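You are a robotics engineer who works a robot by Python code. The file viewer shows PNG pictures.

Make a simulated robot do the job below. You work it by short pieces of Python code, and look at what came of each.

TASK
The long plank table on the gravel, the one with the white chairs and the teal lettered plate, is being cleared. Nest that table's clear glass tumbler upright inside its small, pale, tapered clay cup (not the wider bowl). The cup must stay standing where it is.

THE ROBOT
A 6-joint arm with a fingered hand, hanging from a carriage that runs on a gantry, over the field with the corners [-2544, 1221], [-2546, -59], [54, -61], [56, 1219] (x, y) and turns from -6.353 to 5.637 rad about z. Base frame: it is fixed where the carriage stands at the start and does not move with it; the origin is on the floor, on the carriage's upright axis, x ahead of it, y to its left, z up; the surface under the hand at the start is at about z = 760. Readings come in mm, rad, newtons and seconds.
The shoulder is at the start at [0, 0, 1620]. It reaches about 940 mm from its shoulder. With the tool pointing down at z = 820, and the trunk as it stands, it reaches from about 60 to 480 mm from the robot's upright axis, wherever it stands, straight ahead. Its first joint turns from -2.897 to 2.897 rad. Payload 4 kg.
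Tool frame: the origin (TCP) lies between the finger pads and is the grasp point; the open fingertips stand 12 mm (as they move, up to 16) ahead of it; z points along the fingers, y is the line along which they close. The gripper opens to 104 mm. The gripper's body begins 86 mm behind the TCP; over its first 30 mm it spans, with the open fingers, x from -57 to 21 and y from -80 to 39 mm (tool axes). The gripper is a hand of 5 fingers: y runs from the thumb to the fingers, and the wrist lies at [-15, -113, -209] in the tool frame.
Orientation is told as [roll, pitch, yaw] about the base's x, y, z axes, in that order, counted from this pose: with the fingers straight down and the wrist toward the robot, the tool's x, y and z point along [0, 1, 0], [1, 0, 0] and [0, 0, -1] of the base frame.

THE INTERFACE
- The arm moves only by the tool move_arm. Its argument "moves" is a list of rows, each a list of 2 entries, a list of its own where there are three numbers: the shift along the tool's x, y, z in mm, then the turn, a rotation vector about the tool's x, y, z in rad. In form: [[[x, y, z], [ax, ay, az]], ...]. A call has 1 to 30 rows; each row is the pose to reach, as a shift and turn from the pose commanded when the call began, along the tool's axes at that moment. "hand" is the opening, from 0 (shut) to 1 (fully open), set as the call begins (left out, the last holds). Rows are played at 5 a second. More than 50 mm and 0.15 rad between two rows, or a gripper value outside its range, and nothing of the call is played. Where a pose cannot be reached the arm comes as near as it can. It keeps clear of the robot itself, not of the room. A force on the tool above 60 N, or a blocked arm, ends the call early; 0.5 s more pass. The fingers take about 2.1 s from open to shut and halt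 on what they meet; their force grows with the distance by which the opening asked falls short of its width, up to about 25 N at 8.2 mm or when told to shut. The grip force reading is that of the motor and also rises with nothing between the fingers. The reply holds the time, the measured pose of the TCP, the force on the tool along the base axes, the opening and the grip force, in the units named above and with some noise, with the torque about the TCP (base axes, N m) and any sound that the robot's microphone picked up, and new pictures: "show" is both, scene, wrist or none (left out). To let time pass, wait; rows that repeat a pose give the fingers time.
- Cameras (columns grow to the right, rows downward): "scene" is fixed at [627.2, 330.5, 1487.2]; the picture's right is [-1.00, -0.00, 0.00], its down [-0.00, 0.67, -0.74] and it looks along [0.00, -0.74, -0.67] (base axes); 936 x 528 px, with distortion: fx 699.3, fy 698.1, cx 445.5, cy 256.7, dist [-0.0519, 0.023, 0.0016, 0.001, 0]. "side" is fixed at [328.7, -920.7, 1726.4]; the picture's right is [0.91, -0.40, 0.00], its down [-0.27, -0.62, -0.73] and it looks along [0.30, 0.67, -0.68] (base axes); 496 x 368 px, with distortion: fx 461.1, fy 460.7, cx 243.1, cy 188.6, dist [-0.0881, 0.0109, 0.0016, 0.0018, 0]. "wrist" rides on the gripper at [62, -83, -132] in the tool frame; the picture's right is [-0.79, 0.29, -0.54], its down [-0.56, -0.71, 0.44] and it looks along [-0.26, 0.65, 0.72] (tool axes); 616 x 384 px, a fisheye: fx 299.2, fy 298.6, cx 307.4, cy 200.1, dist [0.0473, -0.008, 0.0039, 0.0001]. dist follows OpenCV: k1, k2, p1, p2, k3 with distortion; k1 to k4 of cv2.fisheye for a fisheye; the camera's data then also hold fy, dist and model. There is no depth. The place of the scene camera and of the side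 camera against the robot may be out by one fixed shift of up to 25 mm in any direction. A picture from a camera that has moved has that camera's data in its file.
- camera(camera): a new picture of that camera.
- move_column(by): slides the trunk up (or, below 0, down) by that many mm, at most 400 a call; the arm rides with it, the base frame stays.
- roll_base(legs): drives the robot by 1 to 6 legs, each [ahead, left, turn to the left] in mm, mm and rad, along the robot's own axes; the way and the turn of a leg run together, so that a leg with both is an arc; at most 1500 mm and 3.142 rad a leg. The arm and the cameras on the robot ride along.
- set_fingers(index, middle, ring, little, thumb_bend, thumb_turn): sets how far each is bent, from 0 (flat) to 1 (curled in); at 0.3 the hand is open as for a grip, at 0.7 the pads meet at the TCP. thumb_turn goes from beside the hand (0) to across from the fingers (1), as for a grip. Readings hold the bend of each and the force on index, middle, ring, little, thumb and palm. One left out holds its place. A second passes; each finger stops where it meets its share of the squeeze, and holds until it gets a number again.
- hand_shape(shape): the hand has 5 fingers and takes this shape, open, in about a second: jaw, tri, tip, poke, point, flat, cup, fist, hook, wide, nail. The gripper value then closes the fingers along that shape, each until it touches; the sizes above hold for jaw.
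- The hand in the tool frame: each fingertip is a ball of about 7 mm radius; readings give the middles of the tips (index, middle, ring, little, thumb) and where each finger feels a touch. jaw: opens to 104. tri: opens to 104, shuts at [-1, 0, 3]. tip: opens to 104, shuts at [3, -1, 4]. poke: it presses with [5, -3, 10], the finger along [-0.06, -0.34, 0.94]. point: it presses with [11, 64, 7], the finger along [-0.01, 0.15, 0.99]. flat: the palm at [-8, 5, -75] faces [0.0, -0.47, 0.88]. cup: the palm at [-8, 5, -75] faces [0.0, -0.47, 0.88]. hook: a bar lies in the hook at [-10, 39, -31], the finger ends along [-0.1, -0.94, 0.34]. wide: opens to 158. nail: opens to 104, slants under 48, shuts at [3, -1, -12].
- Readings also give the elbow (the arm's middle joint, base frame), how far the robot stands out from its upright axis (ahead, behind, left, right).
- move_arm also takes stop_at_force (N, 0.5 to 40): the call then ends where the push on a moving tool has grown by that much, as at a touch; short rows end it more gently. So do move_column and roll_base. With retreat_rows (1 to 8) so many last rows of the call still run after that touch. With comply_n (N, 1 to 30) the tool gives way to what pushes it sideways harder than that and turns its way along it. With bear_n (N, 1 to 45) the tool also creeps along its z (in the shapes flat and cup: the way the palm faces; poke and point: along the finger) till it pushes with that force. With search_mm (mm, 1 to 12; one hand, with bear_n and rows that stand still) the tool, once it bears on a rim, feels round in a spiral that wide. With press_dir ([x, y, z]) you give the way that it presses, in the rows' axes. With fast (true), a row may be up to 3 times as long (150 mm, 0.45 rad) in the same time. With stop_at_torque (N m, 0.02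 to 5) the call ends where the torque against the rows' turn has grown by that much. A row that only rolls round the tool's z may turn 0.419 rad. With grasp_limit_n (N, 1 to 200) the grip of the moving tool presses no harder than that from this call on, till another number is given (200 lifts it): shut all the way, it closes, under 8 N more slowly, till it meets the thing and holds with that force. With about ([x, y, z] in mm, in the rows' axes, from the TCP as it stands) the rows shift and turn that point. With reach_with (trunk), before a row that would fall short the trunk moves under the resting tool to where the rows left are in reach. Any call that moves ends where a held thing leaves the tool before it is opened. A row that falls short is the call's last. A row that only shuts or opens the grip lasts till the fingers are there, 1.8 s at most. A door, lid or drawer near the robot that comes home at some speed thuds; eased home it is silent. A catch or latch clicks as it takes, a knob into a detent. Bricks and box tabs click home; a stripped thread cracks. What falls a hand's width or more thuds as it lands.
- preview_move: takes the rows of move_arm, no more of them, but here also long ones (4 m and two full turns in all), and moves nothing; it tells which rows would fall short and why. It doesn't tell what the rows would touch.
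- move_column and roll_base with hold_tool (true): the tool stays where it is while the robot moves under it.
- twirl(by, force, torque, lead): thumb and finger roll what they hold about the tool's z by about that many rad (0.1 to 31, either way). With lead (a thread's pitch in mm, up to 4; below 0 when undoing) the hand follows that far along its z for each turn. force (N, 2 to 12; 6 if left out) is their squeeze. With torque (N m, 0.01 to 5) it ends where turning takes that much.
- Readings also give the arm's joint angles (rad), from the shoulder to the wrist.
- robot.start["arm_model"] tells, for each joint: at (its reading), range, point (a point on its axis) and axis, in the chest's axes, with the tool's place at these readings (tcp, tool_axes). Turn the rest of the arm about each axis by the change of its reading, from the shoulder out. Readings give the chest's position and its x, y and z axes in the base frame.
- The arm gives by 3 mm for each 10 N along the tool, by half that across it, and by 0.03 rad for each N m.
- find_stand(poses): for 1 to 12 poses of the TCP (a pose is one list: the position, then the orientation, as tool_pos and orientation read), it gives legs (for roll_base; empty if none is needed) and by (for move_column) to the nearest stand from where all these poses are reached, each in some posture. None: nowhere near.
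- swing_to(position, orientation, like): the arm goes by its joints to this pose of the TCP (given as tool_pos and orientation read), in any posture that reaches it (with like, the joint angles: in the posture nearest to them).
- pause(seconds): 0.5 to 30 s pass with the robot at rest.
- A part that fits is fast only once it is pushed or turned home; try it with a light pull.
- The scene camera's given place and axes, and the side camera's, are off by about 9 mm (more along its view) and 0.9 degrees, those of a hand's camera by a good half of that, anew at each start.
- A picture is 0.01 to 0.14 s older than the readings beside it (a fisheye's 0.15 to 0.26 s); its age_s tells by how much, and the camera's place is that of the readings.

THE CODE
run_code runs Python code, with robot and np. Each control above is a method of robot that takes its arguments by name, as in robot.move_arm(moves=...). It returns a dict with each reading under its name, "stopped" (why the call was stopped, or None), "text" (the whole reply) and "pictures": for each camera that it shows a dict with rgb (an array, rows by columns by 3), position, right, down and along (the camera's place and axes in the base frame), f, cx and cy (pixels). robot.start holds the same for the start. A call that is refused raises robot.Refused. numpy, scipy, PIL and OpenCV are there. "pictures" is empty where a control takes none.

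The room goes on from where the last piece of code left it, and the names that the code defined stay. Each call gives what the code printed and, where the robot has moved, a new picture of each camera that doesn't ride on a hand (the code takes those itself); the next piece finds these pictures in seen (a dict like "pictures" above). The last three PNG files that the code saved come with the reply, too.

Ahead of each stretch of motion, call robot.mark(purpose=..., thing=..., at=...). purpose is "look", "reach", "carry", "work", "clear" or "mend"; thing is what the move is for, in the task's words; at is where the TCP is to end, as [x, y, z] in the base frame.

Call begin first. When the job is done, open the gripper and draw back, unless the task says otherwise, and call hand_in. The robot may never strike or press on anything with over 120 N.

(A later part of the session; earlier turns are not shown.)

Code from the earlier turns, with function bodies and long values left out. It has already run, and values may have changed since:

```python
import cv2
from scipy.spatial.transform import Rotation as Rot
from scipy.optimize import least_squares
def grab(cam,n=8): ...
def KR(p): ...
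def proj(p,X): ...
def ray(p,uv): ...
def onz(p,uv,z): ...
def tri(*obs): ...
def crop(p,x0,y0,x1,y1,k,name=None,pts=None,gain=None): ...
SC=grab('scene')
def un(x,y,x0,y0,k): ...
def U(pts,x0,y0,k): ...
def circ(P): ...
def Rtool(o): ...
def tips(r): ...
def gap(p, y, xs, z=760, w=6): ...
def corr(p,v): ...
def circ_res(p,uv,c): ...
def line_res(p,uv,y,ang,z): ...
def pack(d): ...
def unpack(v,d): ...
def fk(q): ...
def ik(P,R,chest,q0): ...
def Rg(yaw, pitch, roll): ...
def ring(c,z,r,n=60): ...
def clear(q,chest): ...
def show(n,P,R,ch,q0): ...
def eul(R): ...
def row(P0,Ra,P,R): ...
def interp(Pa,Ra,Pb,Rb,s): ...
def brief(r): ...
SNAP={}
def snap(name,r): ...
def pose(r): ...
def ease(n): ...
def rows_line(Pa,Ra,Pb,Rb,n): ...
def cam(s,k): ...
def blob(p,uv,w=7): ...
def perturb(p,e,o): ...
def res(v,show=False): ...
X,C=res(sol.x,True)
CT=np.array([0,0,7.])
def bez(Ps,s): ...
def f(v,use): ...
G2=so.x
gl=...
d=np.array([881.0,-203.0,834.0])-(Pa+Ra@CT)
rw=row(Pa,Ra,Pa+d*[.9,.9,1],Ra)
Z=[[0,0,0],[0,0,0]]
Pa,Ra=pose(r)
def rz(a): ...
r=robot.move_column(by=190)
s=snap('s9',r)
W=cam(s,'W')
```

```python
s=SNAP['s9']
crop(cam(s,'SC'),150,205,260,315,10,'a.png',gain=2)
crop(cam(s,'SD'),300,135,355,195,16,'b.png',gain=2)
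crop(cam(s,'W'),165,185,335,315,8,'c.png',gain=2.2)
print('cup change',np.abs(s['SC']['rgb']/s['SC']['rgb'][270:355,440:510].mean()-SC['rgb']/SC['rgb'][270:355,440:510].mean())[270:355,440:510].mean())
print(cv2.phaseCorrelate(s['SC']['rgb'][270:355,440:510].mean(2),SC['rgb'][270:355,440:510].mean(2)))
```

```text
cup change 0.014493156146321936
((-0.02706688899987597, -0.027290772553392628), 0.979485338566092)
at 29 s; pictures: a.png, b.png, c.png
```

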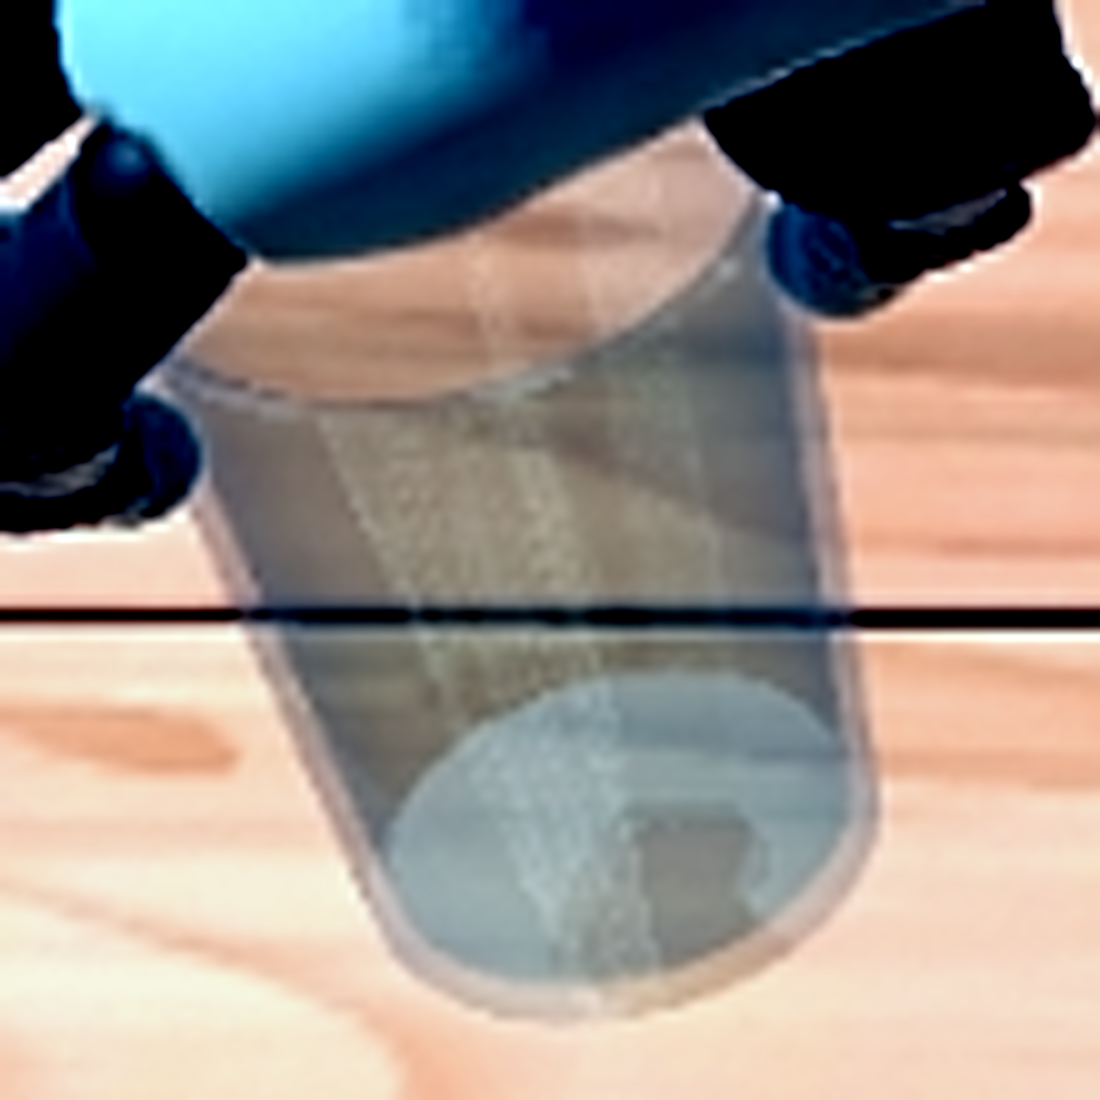

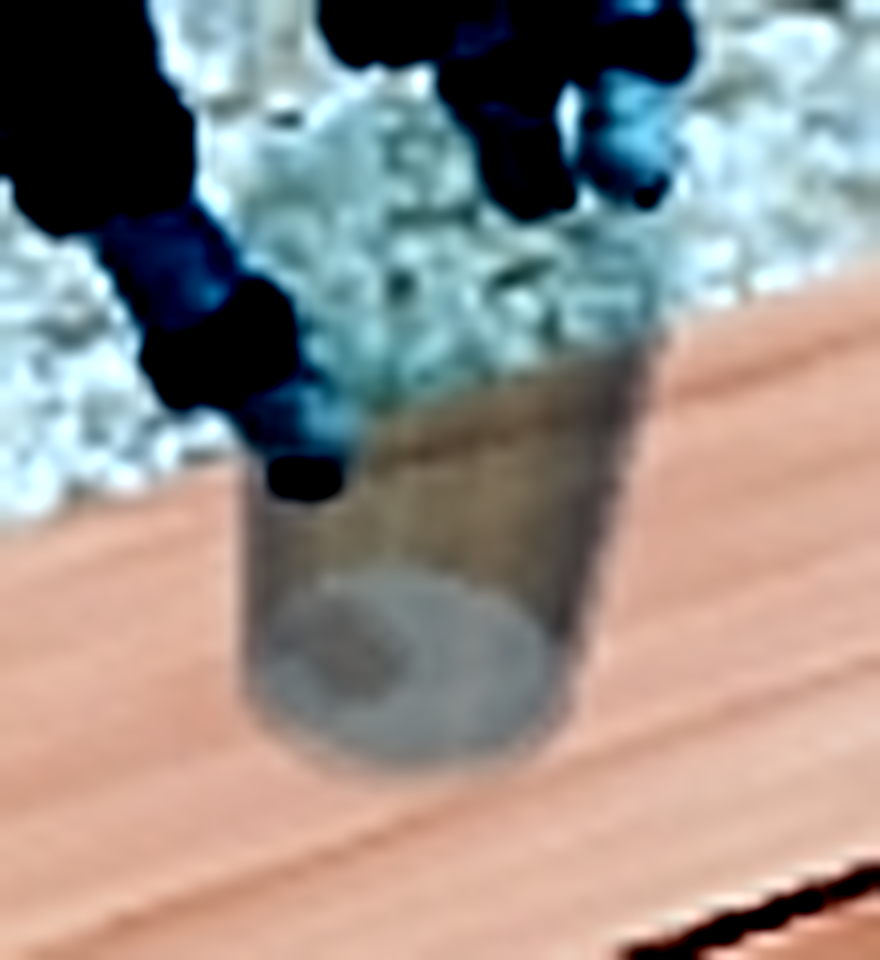

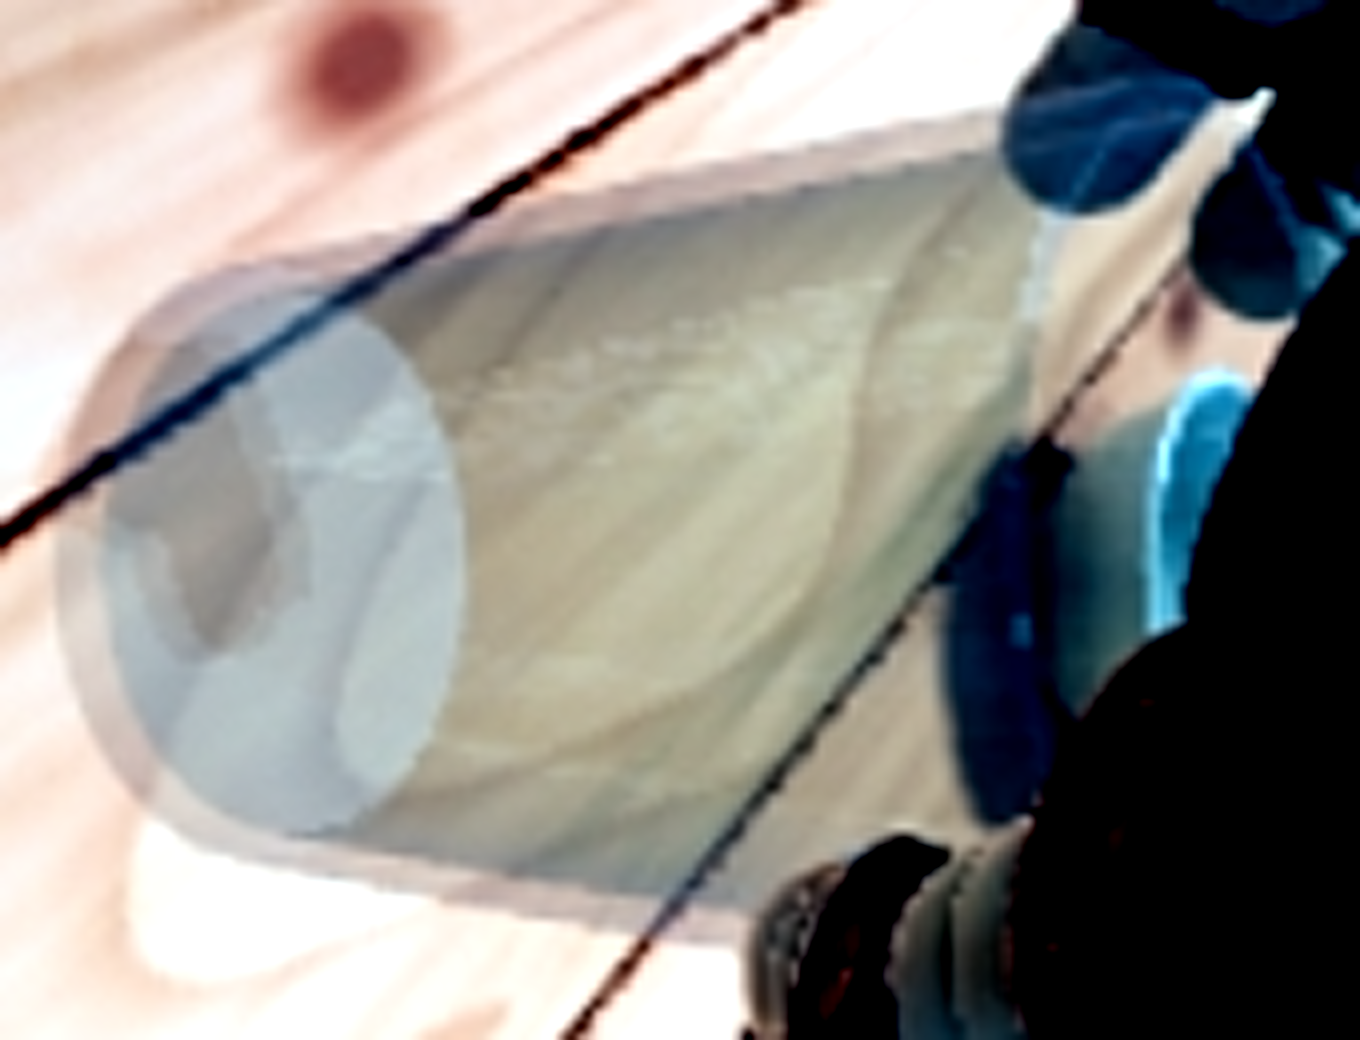

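```python
from scipy.spatial import ConvexHull
H,RT,RB=89.3,33.7,27.3
def axis_(v): a=np.array([v[3],v[4],1.]); return a/np.linalg.norm(a)
def cone(v,n=180,rb=None):
    a=axis_(v); u=np.cross(a,[0,1,0]); u/=np.linalg.norm(u); w=np.cross(a,u); t=np.linspace(0,2*np.pi,n)[:,None]; cir=np.cos(t)*u+np.sin(t)*w
    top=v[:3]+RT*cir; bot=v[:3]-H*a+(rb or RB)*cir
    return top,bot,np.vstack([top+(bot-top)*k for k in np.linspace(0,1,8)])
def polyd(poly,uv):
    A=poly[:-1]; B=poly[1:]; d=B-A; out=[]
    for p in uv:
        t=np.clip(((p-A)*d).sum(1)/((d*d).sum(1)+1e-12),0,1); e=p-(A+d*t[:,None]); k=np.argmin((e*e).sum(1))
        out.append(np.hypot(*e[k])*np.sign(e[k,0]*d[k,1]-e[k,1]*d[k,0]))
    return np.array(out)
def sil_res(p,v,sil,rim):
    top,bot,al=cone(v); o=[]
    if len(sil):
        q=proj(p,al); h=q[ConvexHull(q).vertices]; o+=list(polyd(np.vstack([h,h[:1]]),sil))
    if len(rim): o+=list(polyd(proj(p,top),rim))
    return np.array(o)
O9={'SC':(U([(200,520),(268,680),(325,810),(385,940),(450,997),(560,1022),(680,1005),(790,948),(860,875),(880,800),(868,700),(848,560),(822,370)],150,205,10),
          U([(200,385),(290,408),(400,408),(520,385),(620,342),(710,270),(755,210)],150,205,10)),
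    'SD':(U([(240,500),(240,600),(242,690),(290,755),(400,782),(510,765),(570,715),(600,600),(630,480),(662,350)],300,135,16),[]),
    'W':(U([(990,108),(800,146),(600,186),(350,238),(230,265),(130,325),(72,430),(53,560),(80,700),(140,805),(220,855),(350,880),(550,915),(720,943)],165,185,8),
         U([(1045,225),(1030,300),(1022,400),(1020,520),(1020,630),(1030,740),(1085,185),(1120,125),(1270,180),(1300,260)],165,185,8))}
Pa,Ra=pose(r); v0=np.r_[Pa+[2,-3,12],0,0]
CV={k:cam(s,k) for k in O9}
def f(x):
    o=[sil_res(CV['W'],x[:5],*O9['W'])/1.0]
    for k,j in (('SC',5),('SD',8)):
        v=x[:5].copy(); v[:3]+=x[j:j+3]; o.append(sil_res(CV[k],v,*O9[k])/.5)
    o.append(x[5:]/2.5); return np.concatenate(o)
so=least_squares(f,np.r_[v0,np.zeros(6)],x_scale=[1,1,1,.01,.01]+[1]*6); print(so.x.round(3),so.fun.round(1)); print(np.sqrt(np.diag(np.linalg.inv(so.jac.T@so.jac))).round(3))
V9=so.x[:5]
for k in O9:
    s1=least_squares(lambda v:np.r_[sil_res(CV[k],v,*O9[k]),(v-V9)/[3,3,3,.1,.1]],V9,x_scale=[1,1,1,.01,.01]); print(k,s1.x.round(3))
rim_t=Ra.T@(V9[:3]-Pa); ax_t=Ra.T@axis_(V9); print('rim in tool',rim_t.round(1),'axis',ax_t.round(3))
print('tips radial',[(round(float(np.linalg.norm(np.cross(t-rim_t,ax_t))),1),round(float((t-rim_t)@ax_t),1)) for t in np.array(r['fingertips'])[[0,1,4]]])
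crop(CV['W'],165,185,335,315,8,'c.png',gain=2.2,pts=proj(CV['W'],np.vstack(cone(V9,80)[:2])))
```

```text
[ 883.343 -205.546 1039.713   -0.002   -0.011   -0.28    -0.917   -2.107   -1.476    2.092    0.354] [ 0.9  0.7  0.4 -0.2 -0.7 -0.   0.2  0.2 -0.1  0.3 -0.  -0.2 -0.4 -0.4 -1.1 -0.6  0.2  0.6 -0.1 -0.7  1.9  1.8  0.4  0.6 -1.2 -0.5 -0.3 -0.5 -0.1  0.5  0.6
 -0.2 -0.5 -1.  -0.4 -0.   0.8  0.2 -0.4 -0.5 -0.8 -0.5  0.9  1.3 -0.4 -0.9 -0.4  0.9 -0.2 -0.3  0.2 -0.1 -0.6 -1.1 -0.1 -0.4 -0.8 -0.6  0.8  0.1]
[0.68  0.402 0.484 0.004 0.004 0.789 1.46  1.354 1.29  1.608 1.755]
SC [ 882.67  -205.458 1038.514   -0.003   -0.007]
SD [ 881.614 -203.831 1039.874   -0.01    -0.018]
W [ 883.605 -205.803 1039.456   -0.001   -0.015]
rim in tool [-13.    2.9  -4.4] axis [-0.586  0.106 -0.803]
tips radial [(36.3, -15.8), (34.3, -5.2), (38.7, -17.8)]
at 29 s; pictures: c.png
```

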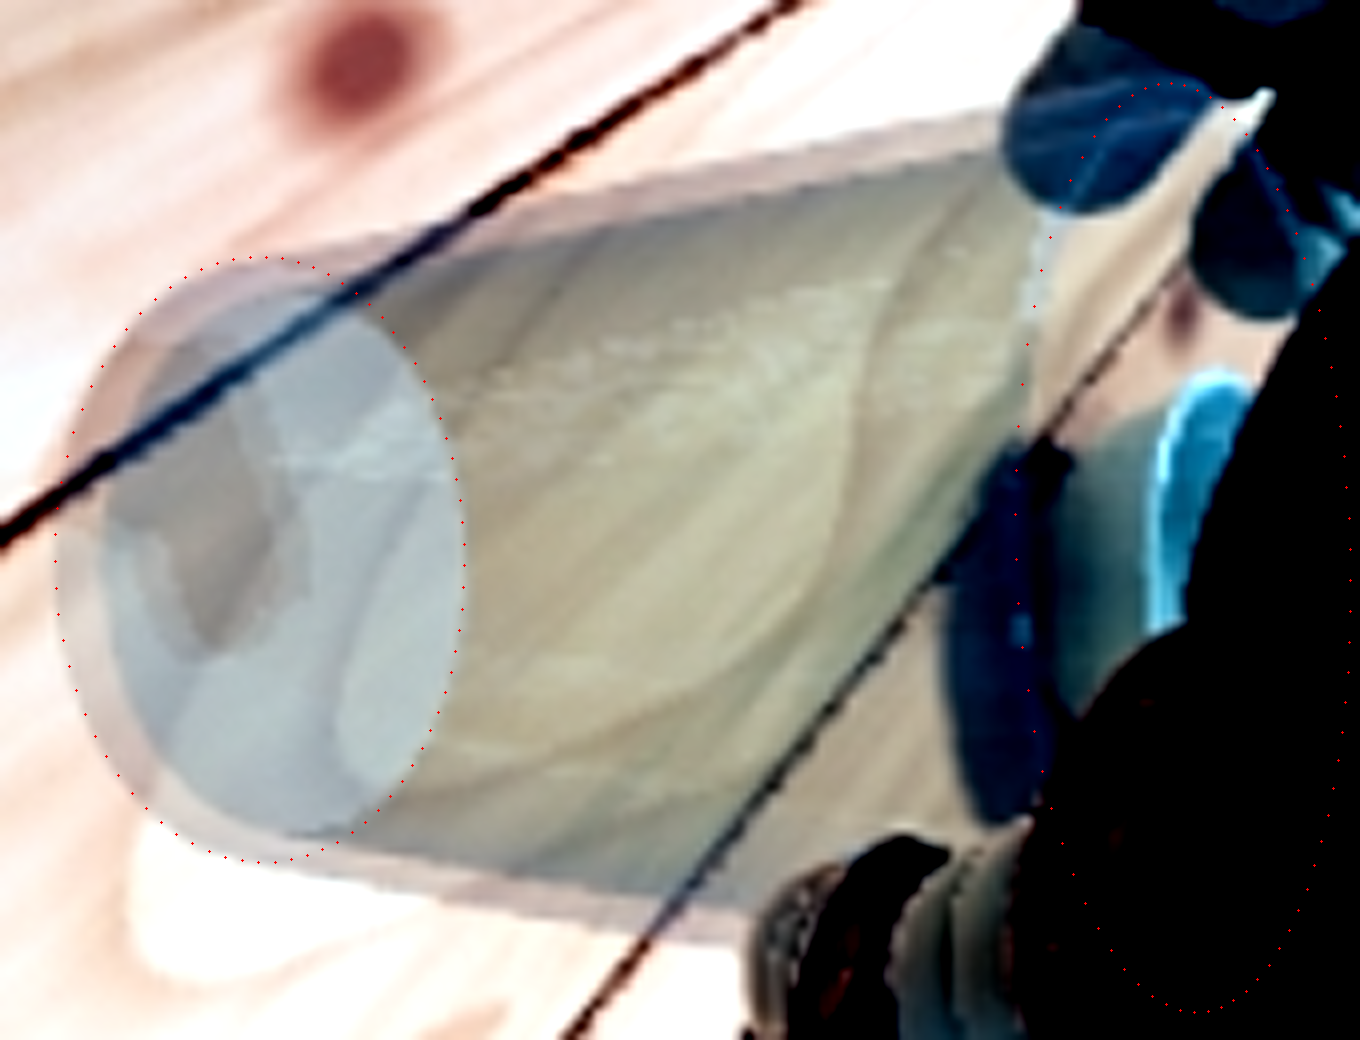

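```python
CUP=np.array([595.0,-301.3,846.3])
Pa,Ra=pose(r)
rim_t=Ra.T@np.array([3.8,-5.0,11.6]); ax_t=Ra.T@axis_([0,0,0,-0.004,-0.011])
Rb=rz(-0.72)@Ra; a=Rb@ax_t; Rb=Rot.from_rotvec(np.cross(a,[0,0,1])).as_matrix()@Rb
PH=CUP+[0,0,16+H]-Rb@rim_t; print(PH.round(1),eul(Rb))
rows=[]; q=np.array(r['joint angles']); ch=np.array(r['chest position'])
for s_ in ease(15):
    P=bez([Pa,[780,-235,1024],[PH[0]+15,PH[1]+5,1005],PH],s_); R=interp(Pa,Ra,PH,Rb,s_)[1]
    q=show('c',P,R,ch,q); rows.append(row(Pa,Ra,P,R))
pv=robot.preview_move(moves=rows)['text']; print(pv)
if pv.startswith('every row'):
    r=robot.move_arm(moves=rows); brief(r)
    s=snap('s10',r); W=cam(s,'W'); crop(W,0,0,616,384,2,'w.png')
```

```text
[ 595.3 -295.1  940. ] [-0.6292345598968759, -0.10463498757750722, -0.2721056903863416]
c [ 0.25  1.04  0.    0.73 -0.08 -0.81 -0.77] 0.0 ((177, 'unseen', 0), array([ 387.,  -84., 1167.]), 681)
c [ 0.25  0.98  0.    0.84 -0.05 -0.87 -0.77] 0.0 ((172, 'candle', 1), array([ 378.,  -81., 1147.]), 670)
c [ 0.25  0.92  0.    0.97  0.   -0.93 -0.79] 0.0 ((160, 'candle', 1), array([ 366.,  -78., 1125.]), 654)
c [ 0.25  0.84  0.    1.11  0.08 -1.   -0.83] 0.0 ((147, 'candle', 1), array([ 351.,  -74., 1103.]), 635)
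c [ 0.24  0.77  0.    1.24  0.19 -1.05 -0.89] 0.0 ((136, 'candle', 1), array([ 335.,  -69., 1082.]), 613)
c [ 0.24  0.71  0.    1.36  0.33 -1.1  -0.98] 0.0 ((127, 'candle', 1), array([ 319.,  -63., 1063.]), 590)
c [ 0.23  0.65  0.    1.46  0.5  -1.12 -1.1 ] 0.0 ((121, 'candle', 1), array([ 304.,  -58., 1047.]), 567)
c [ 0.22  0.6   0.    1.54  0.67 -1.13 -1.22] 0.0 ((117, 'candle', 1), array([ 291.,  -52., 1035.]), 546)
c [ 0.21  0.56  0.    1.6   0.82 -1.11 -1.31] 0.0 ((111, 'holder', 1), array([ 279.,  -48., 1025.]), 530)
c [ 0.21  0.52  0.    1.64  0.93 -1.08 -1.38] 0.0 ((105, 'holder', 1), array([ 270.,  -45., 1018.]), 519)
c [ 0.2   0.5   0.    1.66  1.   -1.05 -1.4 ] 0.0 ((100, 'holder', 1), array([ 262.,  -42., 1012.]), 513)
c [ 0.2   0.48  0.    1.66  1.05 -1.02 -1.4 ] 0.0 ((97, 'holder', 1), array([ 256.,  -40., 1008.]), 511)
c [ 0.19  0.46  0.    1.64  1.07 -0.98 -1.39] 0.0 ((96, 'holder', 1), array([ 253.,  -38., 1005.]), 513)
c [ 0.19  0.46  0.    1.63  1.09 -0.96 -1.37] 0.0 ((96, 'holder', 1), array([ 251.,  -37., 1004.]), 516)
c [ 0.18  0.46  0.    1.61  1.1  -0.94 -1.35] 0.0 ((96, 'holder', 1), array([ 250.,  -36., 1004.]), 519)
every row is in reach
fingertips at the last pose, as now bent (base frame): [[631.0, -300.0, 936.0], [628.0, -315.0, 947.0], [588.0, -276.0, 1008.0], [581.0, -285.0, 1022.0], [560.0, -287.0, 935.0]]
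stopped None
time_s 32.1
tool_pos [595.4, -293.4, 943.7]
orientation [-0.627, -0.105, -0.272]
contact_force [0.2, 0.3, -2.7]
moment [0.0, -0.02, -0.01]
grip_width 56.4
finger_force 13.9
bend [0.48, 0.47, 1.0, 1.0, 0.49, 1.0]
finger forces [6.5, 6.8, 0.0, 0.1, 13.1, 0.0]
fingertips [[8.9, 35.0, 3.5], [-10.1, 36.4, 4.4], [-26.9, -4.1, -66.2], [-43.3, -6.7, -69.6], [-0.3, -36.2, 3.1]]
joint angles [0.18, 0.461, 0.0, 1.614, 1.11, -0.941, -1.361]
elbow [252.0, -34.4, 1004.6]
chest position [54.5, 0.8, 1324.8]
robot x, y, heading [51.5, -4.1, -0.005]
['touch: [[7.3, 30.9, 3.8], [-9.4, 32.4, 3.0], -, -, [-0.9, -31.1, 4.5]]', "joints allow a turn about the tool's z of: [0.873, -0.698]"]
at 32 s; pictures: scene, side, w.png
```

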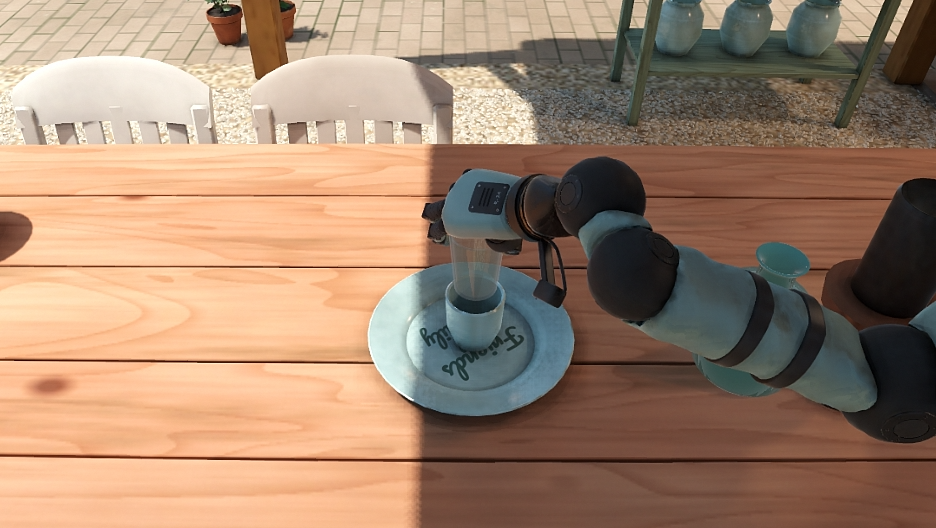

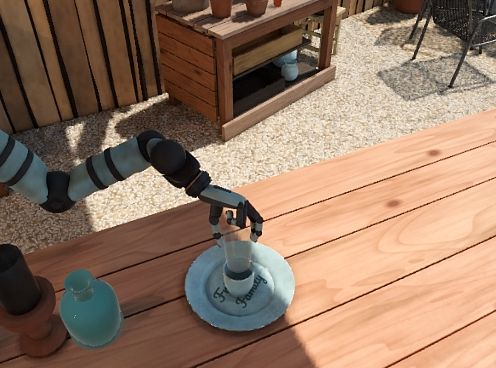

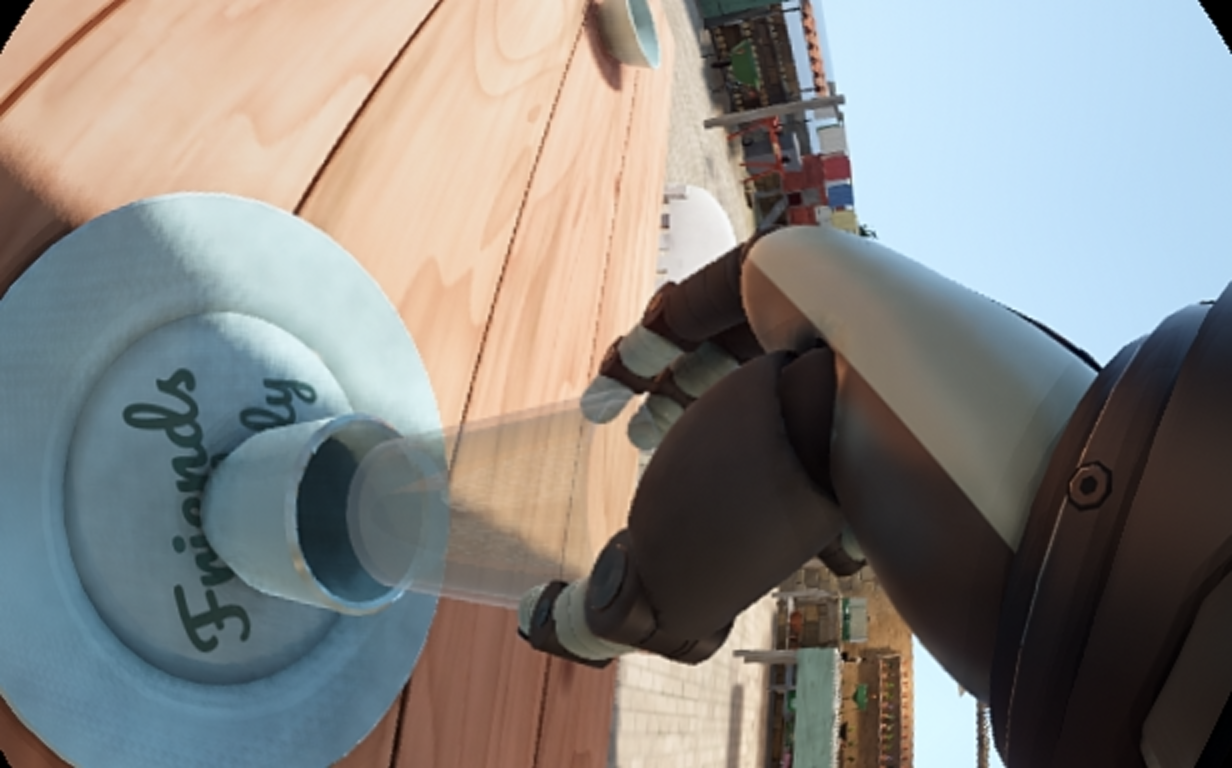

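```python
s=SNAP['s10']
crop(cam(s,'SC'),425,225,525,335,10,'a.png',gain=2)
crop(cam(s,'SD'),205,220,275,305,13,'b.png',gain=2)
crop(cam(s,'W'),135,185,335,320,8,'c.png',gain=1.8)
```

```text
at 32 s; pictures: a.png, b.png, c.png
```

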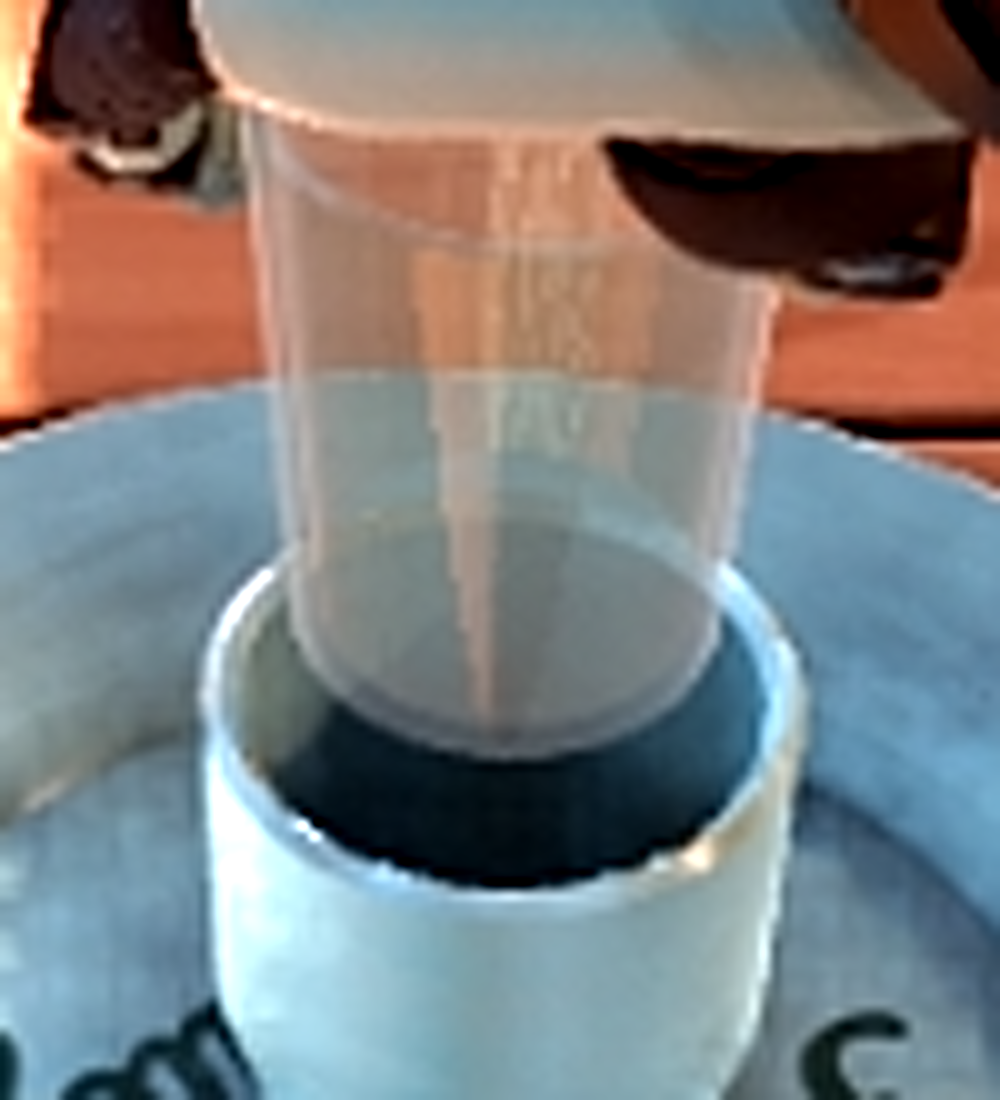

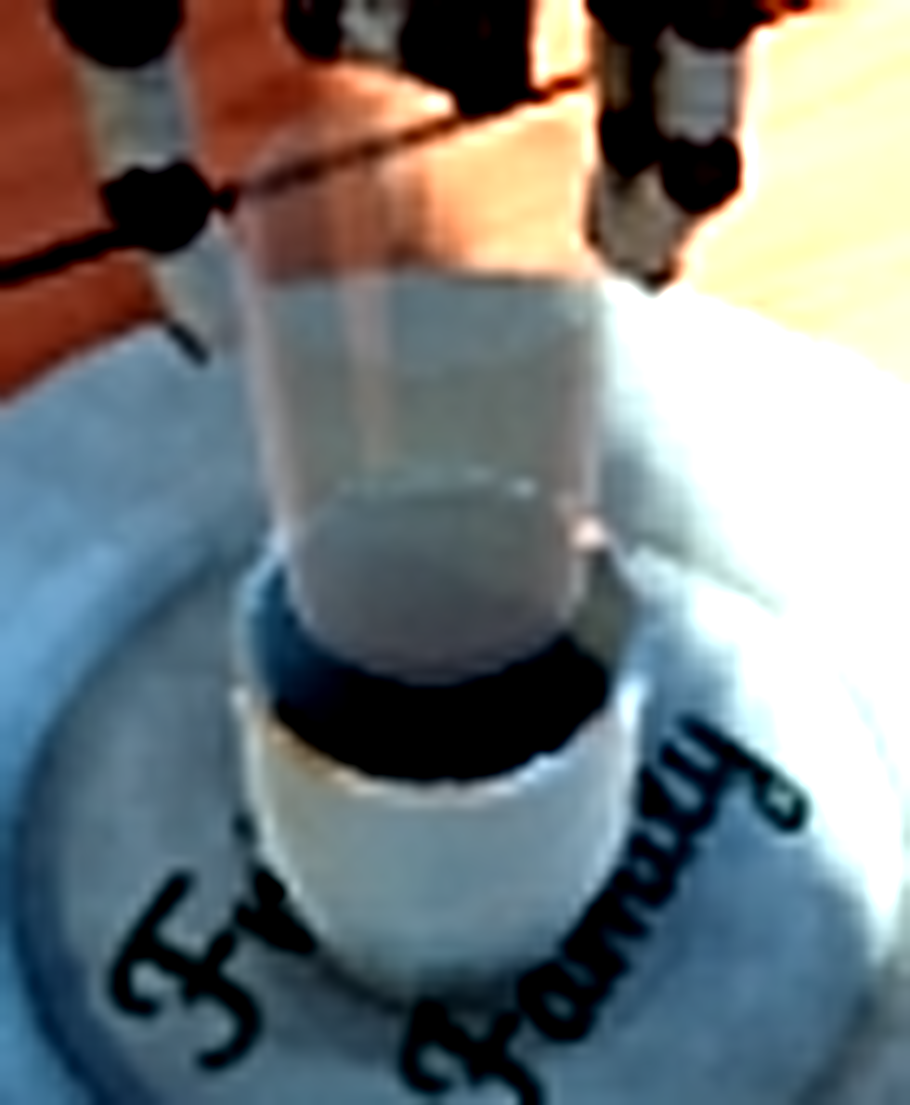

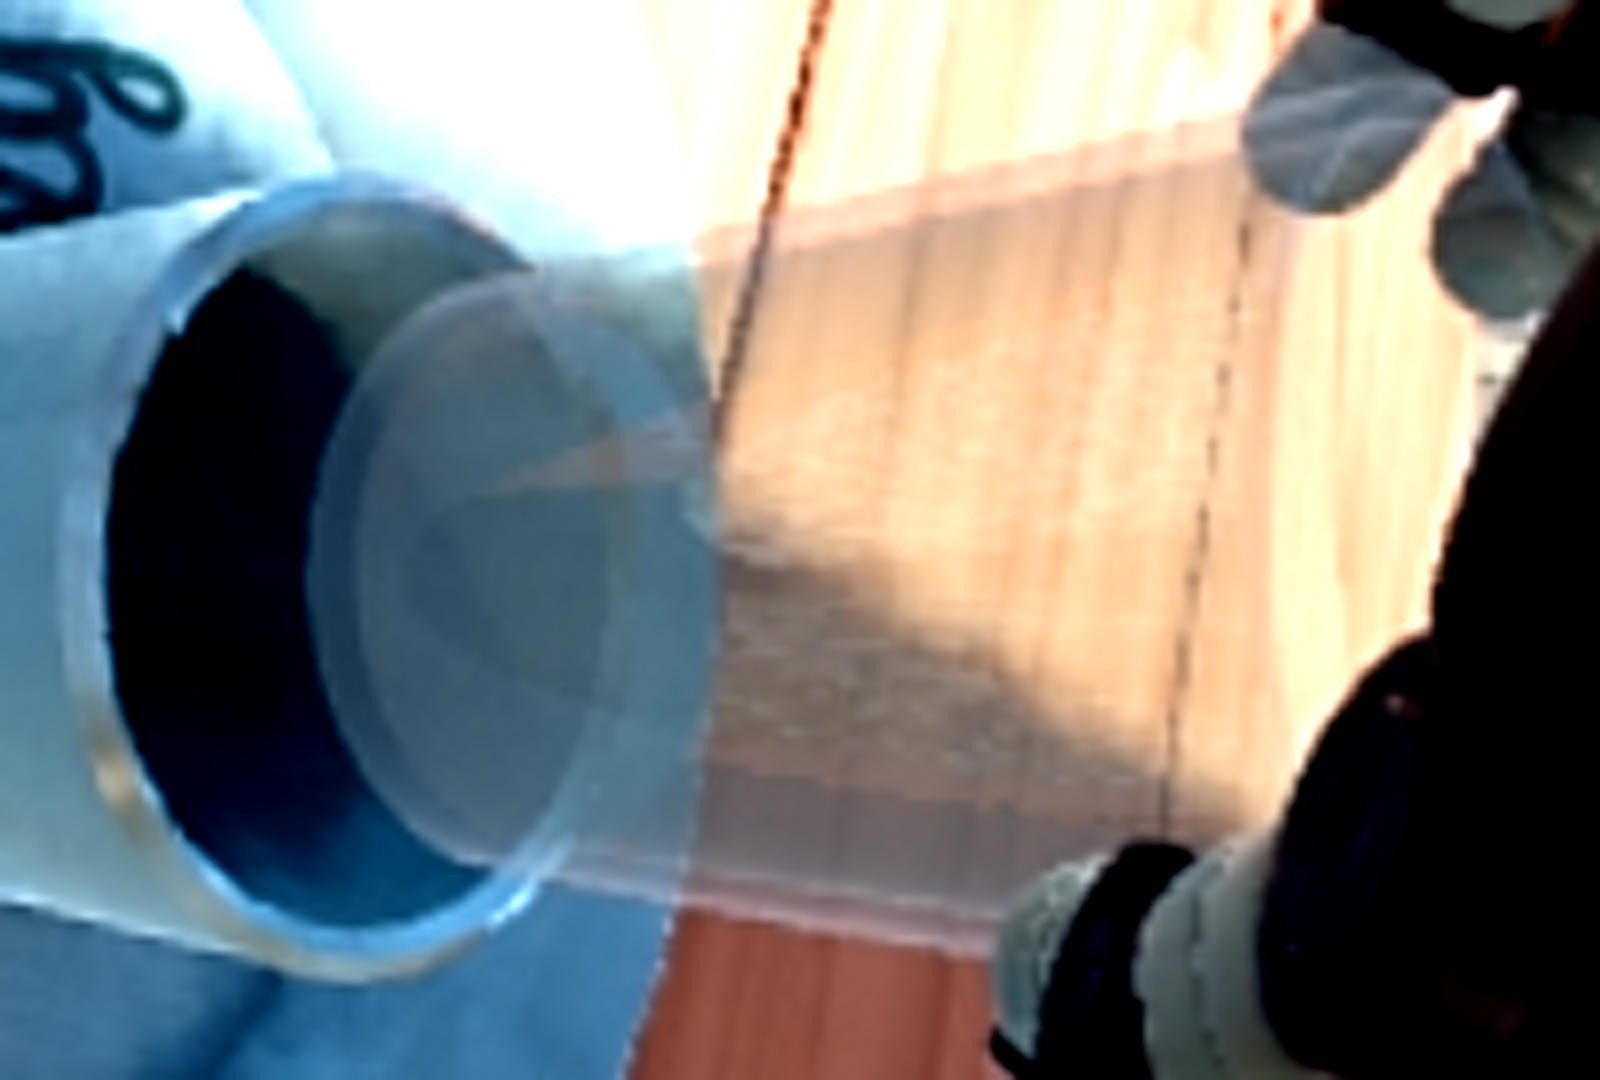

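```python
CV={k:cam(s,k) for k in ('SC','SD','W')}
O10={'SC':(U([(248,200),(262,330),(275,470),(292,620),(330,690),(410,742),(510,760),(610,742),(690,692),(722,630),(742,510),(762,380),(776,305)],425,225,10),
           U([(290,180),(370,225),(480,250),(600,250)],425,225,10)),
     'SD':(U([(245,330),(265,450),(290,590),(330,650),(430,685),(530,660),(582,595),(598,480),(603,350)],205,220,13),[]),
     'W':(U([(1230,110),(1050,148),(850,190),(720,222),(490,272),(390,322),(328,420),(306,560),(325,690),(380,795),(470,860),(600,890),(800,922),(970,950)],135,185,8),
          U([(1325,185),(1360,125),(1510,180),(1540,260),(1270,600),(1270,420)],135,185,8))}
cw_in=U([(360,200),(270,228),(185,320),(125,450),(107,580),(122,700),(175,830),(260,905),(350,927),(450,902),(540,810),(590,690),(608,560),(592,420),(545,310),(470,235)],135,185,8)
cw_out=U([(350,170),(250,200),(150,305),(85,440),(60,590),(85,740),(150,860),(250,950),(350,984),(450,962),(530,895),(450,195)],135,185,8)
Pa,Ra=pose(r); v0=np.r_[Pa+Ra@rim_t,0,0]; print('expected rim',v0.round(1))
def f(x):
    global RT,RB
    RT,RB=33.7+x[8],27.3+x[9]
    Wc=dict(CV['W']); Wc['position']=Wc['position']+x[5:8]
    o=[sil_res(Wc,x[:5],*O10['W'])/1.0]
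    for k in ('SC','SD'): o.append(sil_res(CV[k],x[:5],*O10[k])/.5)
    o+=[circ_res(Wc,cw_in,X['cin']+[0,0,0,x[10]]),circ_res(Wc,cw_out,X['cout']+[0,0,0,x[11]]),x[5:8]/3,x[8:]/.6]
    return np.concatenate(o)
so=least_squares(f,np.r_[v0,np.zeros(7)],x_scale=[1,1,1,.01,.01]+[1]*7,loss='soft_l1'); print(so.x.round(3),so.fun.round(1)); print(np.sqrt(np.diag(np.linalg.inv(so.jac.T@so.jac))).round(3))
V10=so.x[:5]; base=V10[:3]-H*axis_(V10); print('base',base.round(1),'cup',X['cin'].round(1), 'base-cup',(base-X['cin'][:3]).round(1),'rim-cup',(V10[:3]-X['cin'][:3]).round(1))
```

```text
expected rim [ 595.1 -299.6  955.3    0.     0. ]
[ 596.056 -299.533  953.128    0.011    0.009    1.305   -0.545   -1.685   -0.057   -0.384    0.174   -0.274] [ 0.2  0.2  0.2 -0.3 -0.4 -0.4 -0.4 -0.9 -0.9 -0.8 -0.6 -0.  -0.3 -0.1  2.2  2.4  1.3  1.5  0.7  1.1 -0.   0.   0.5  0.3  0.1  0.4  0.5  0.2  0.3  0.2  0.2
  0.   0.4 -1.4 -1.1 -0.7 -1.3  0.7  0.5  0.2  0.1  0.1  0.2  0.  -0.1 -2.1 -1.5 -1.2  0.2  0.1 -0.2 -0.5 -1.3 -0.6  0.7  1.7  2.5  2.6  1.9  0.8 -0.3 -0.8
  0.2  0.3  1.1  0.3 -0.8 -0.9 -0.3 -0.1 -0.5 -0.1  0.9  0.7  0.4 -0.2 -0.6 -0.1 -0.6  0.3 -0.5]
[0.391 0.819 0.664 0.006 0.01  0.367 0.885 0.955 0.375 0.301 0.333 0.323]
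base [ 595.1 -300.3  863.8] cup [ 595.  -301.3  846.4   33.7] base-cup [ 0.   1.  17.4] rim-cup [  1.    1.8 106.7]
at 32 s; pictures: none, as the robot has not moved
```

```python
Pa,Ra=pose(r)
dz=np.array([4,9,14,19,24,29,34,39,44,49,53,57,60.])
rows=[row(Pa,Ra,Pa+np.array([-0.3*min(1,z/14),-1.2*min(1,z/14),-z]),Ra) for z in dz]
r=robot.move_arm(moves=rows,stop_at_force=3); brief(r)
s=snap('s11',r)
Pb,Rb=pose(r); Vn=V10.copy(); Vn[:3]+=Pb-Pa
crop(cam(s,'SC'),425,245,525,365,9,'a.png',gain=1.6)
crop(cam(s,'SD'),205,225,275,305,13,'b.png',gain=1.6)
crop(cam(s,'W'),135,175,345,335,7,'c.png',gain=1.3)
```

```text
stopped None
time_s 35.1
tool_pos [595.7, -296.8, 881.0]
orientation [-0.627, -0.105, -0.272]
contact_force [-0.4, -0.2, -1.7]
moment [0.02, 0.02, 0.01]
grip_width 56.6
finger_force 14.4
bend [0.48, 0.47, 1.0, 1.0, 0.49, 0.99]
finger forces [6.6, 7.0, 0.0, 0.0, 13.3, 0.1]
fingertips [[8.9, 35.0, 3.5], [-10.1, 36.4, 4.4], [-26.9, -4.1, -66.2], [-43.3, -6.7, -69.6], [0.9, -35.2, 3.0]]
joint angles [0.206, 0.38, 0.0, 1.508, 0.885, -0.846, -1.101]
elbow [223.3, -35.6, 991.0]
chest position [54.6, 0.7, 1324.8]
robot x, y, heading [51.5, -4.1, -0.005]
['touch: [[6.7, 29.8, 3.4], [-9.7, 33.1, 3.4], -, -, [0.2, -30.9, 4.4]]', "joints allow a turn about the tool's z of: [1.047, -0.873]"]
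at 35 s; pictures: scene, side, a.png, b.png, c.png
```

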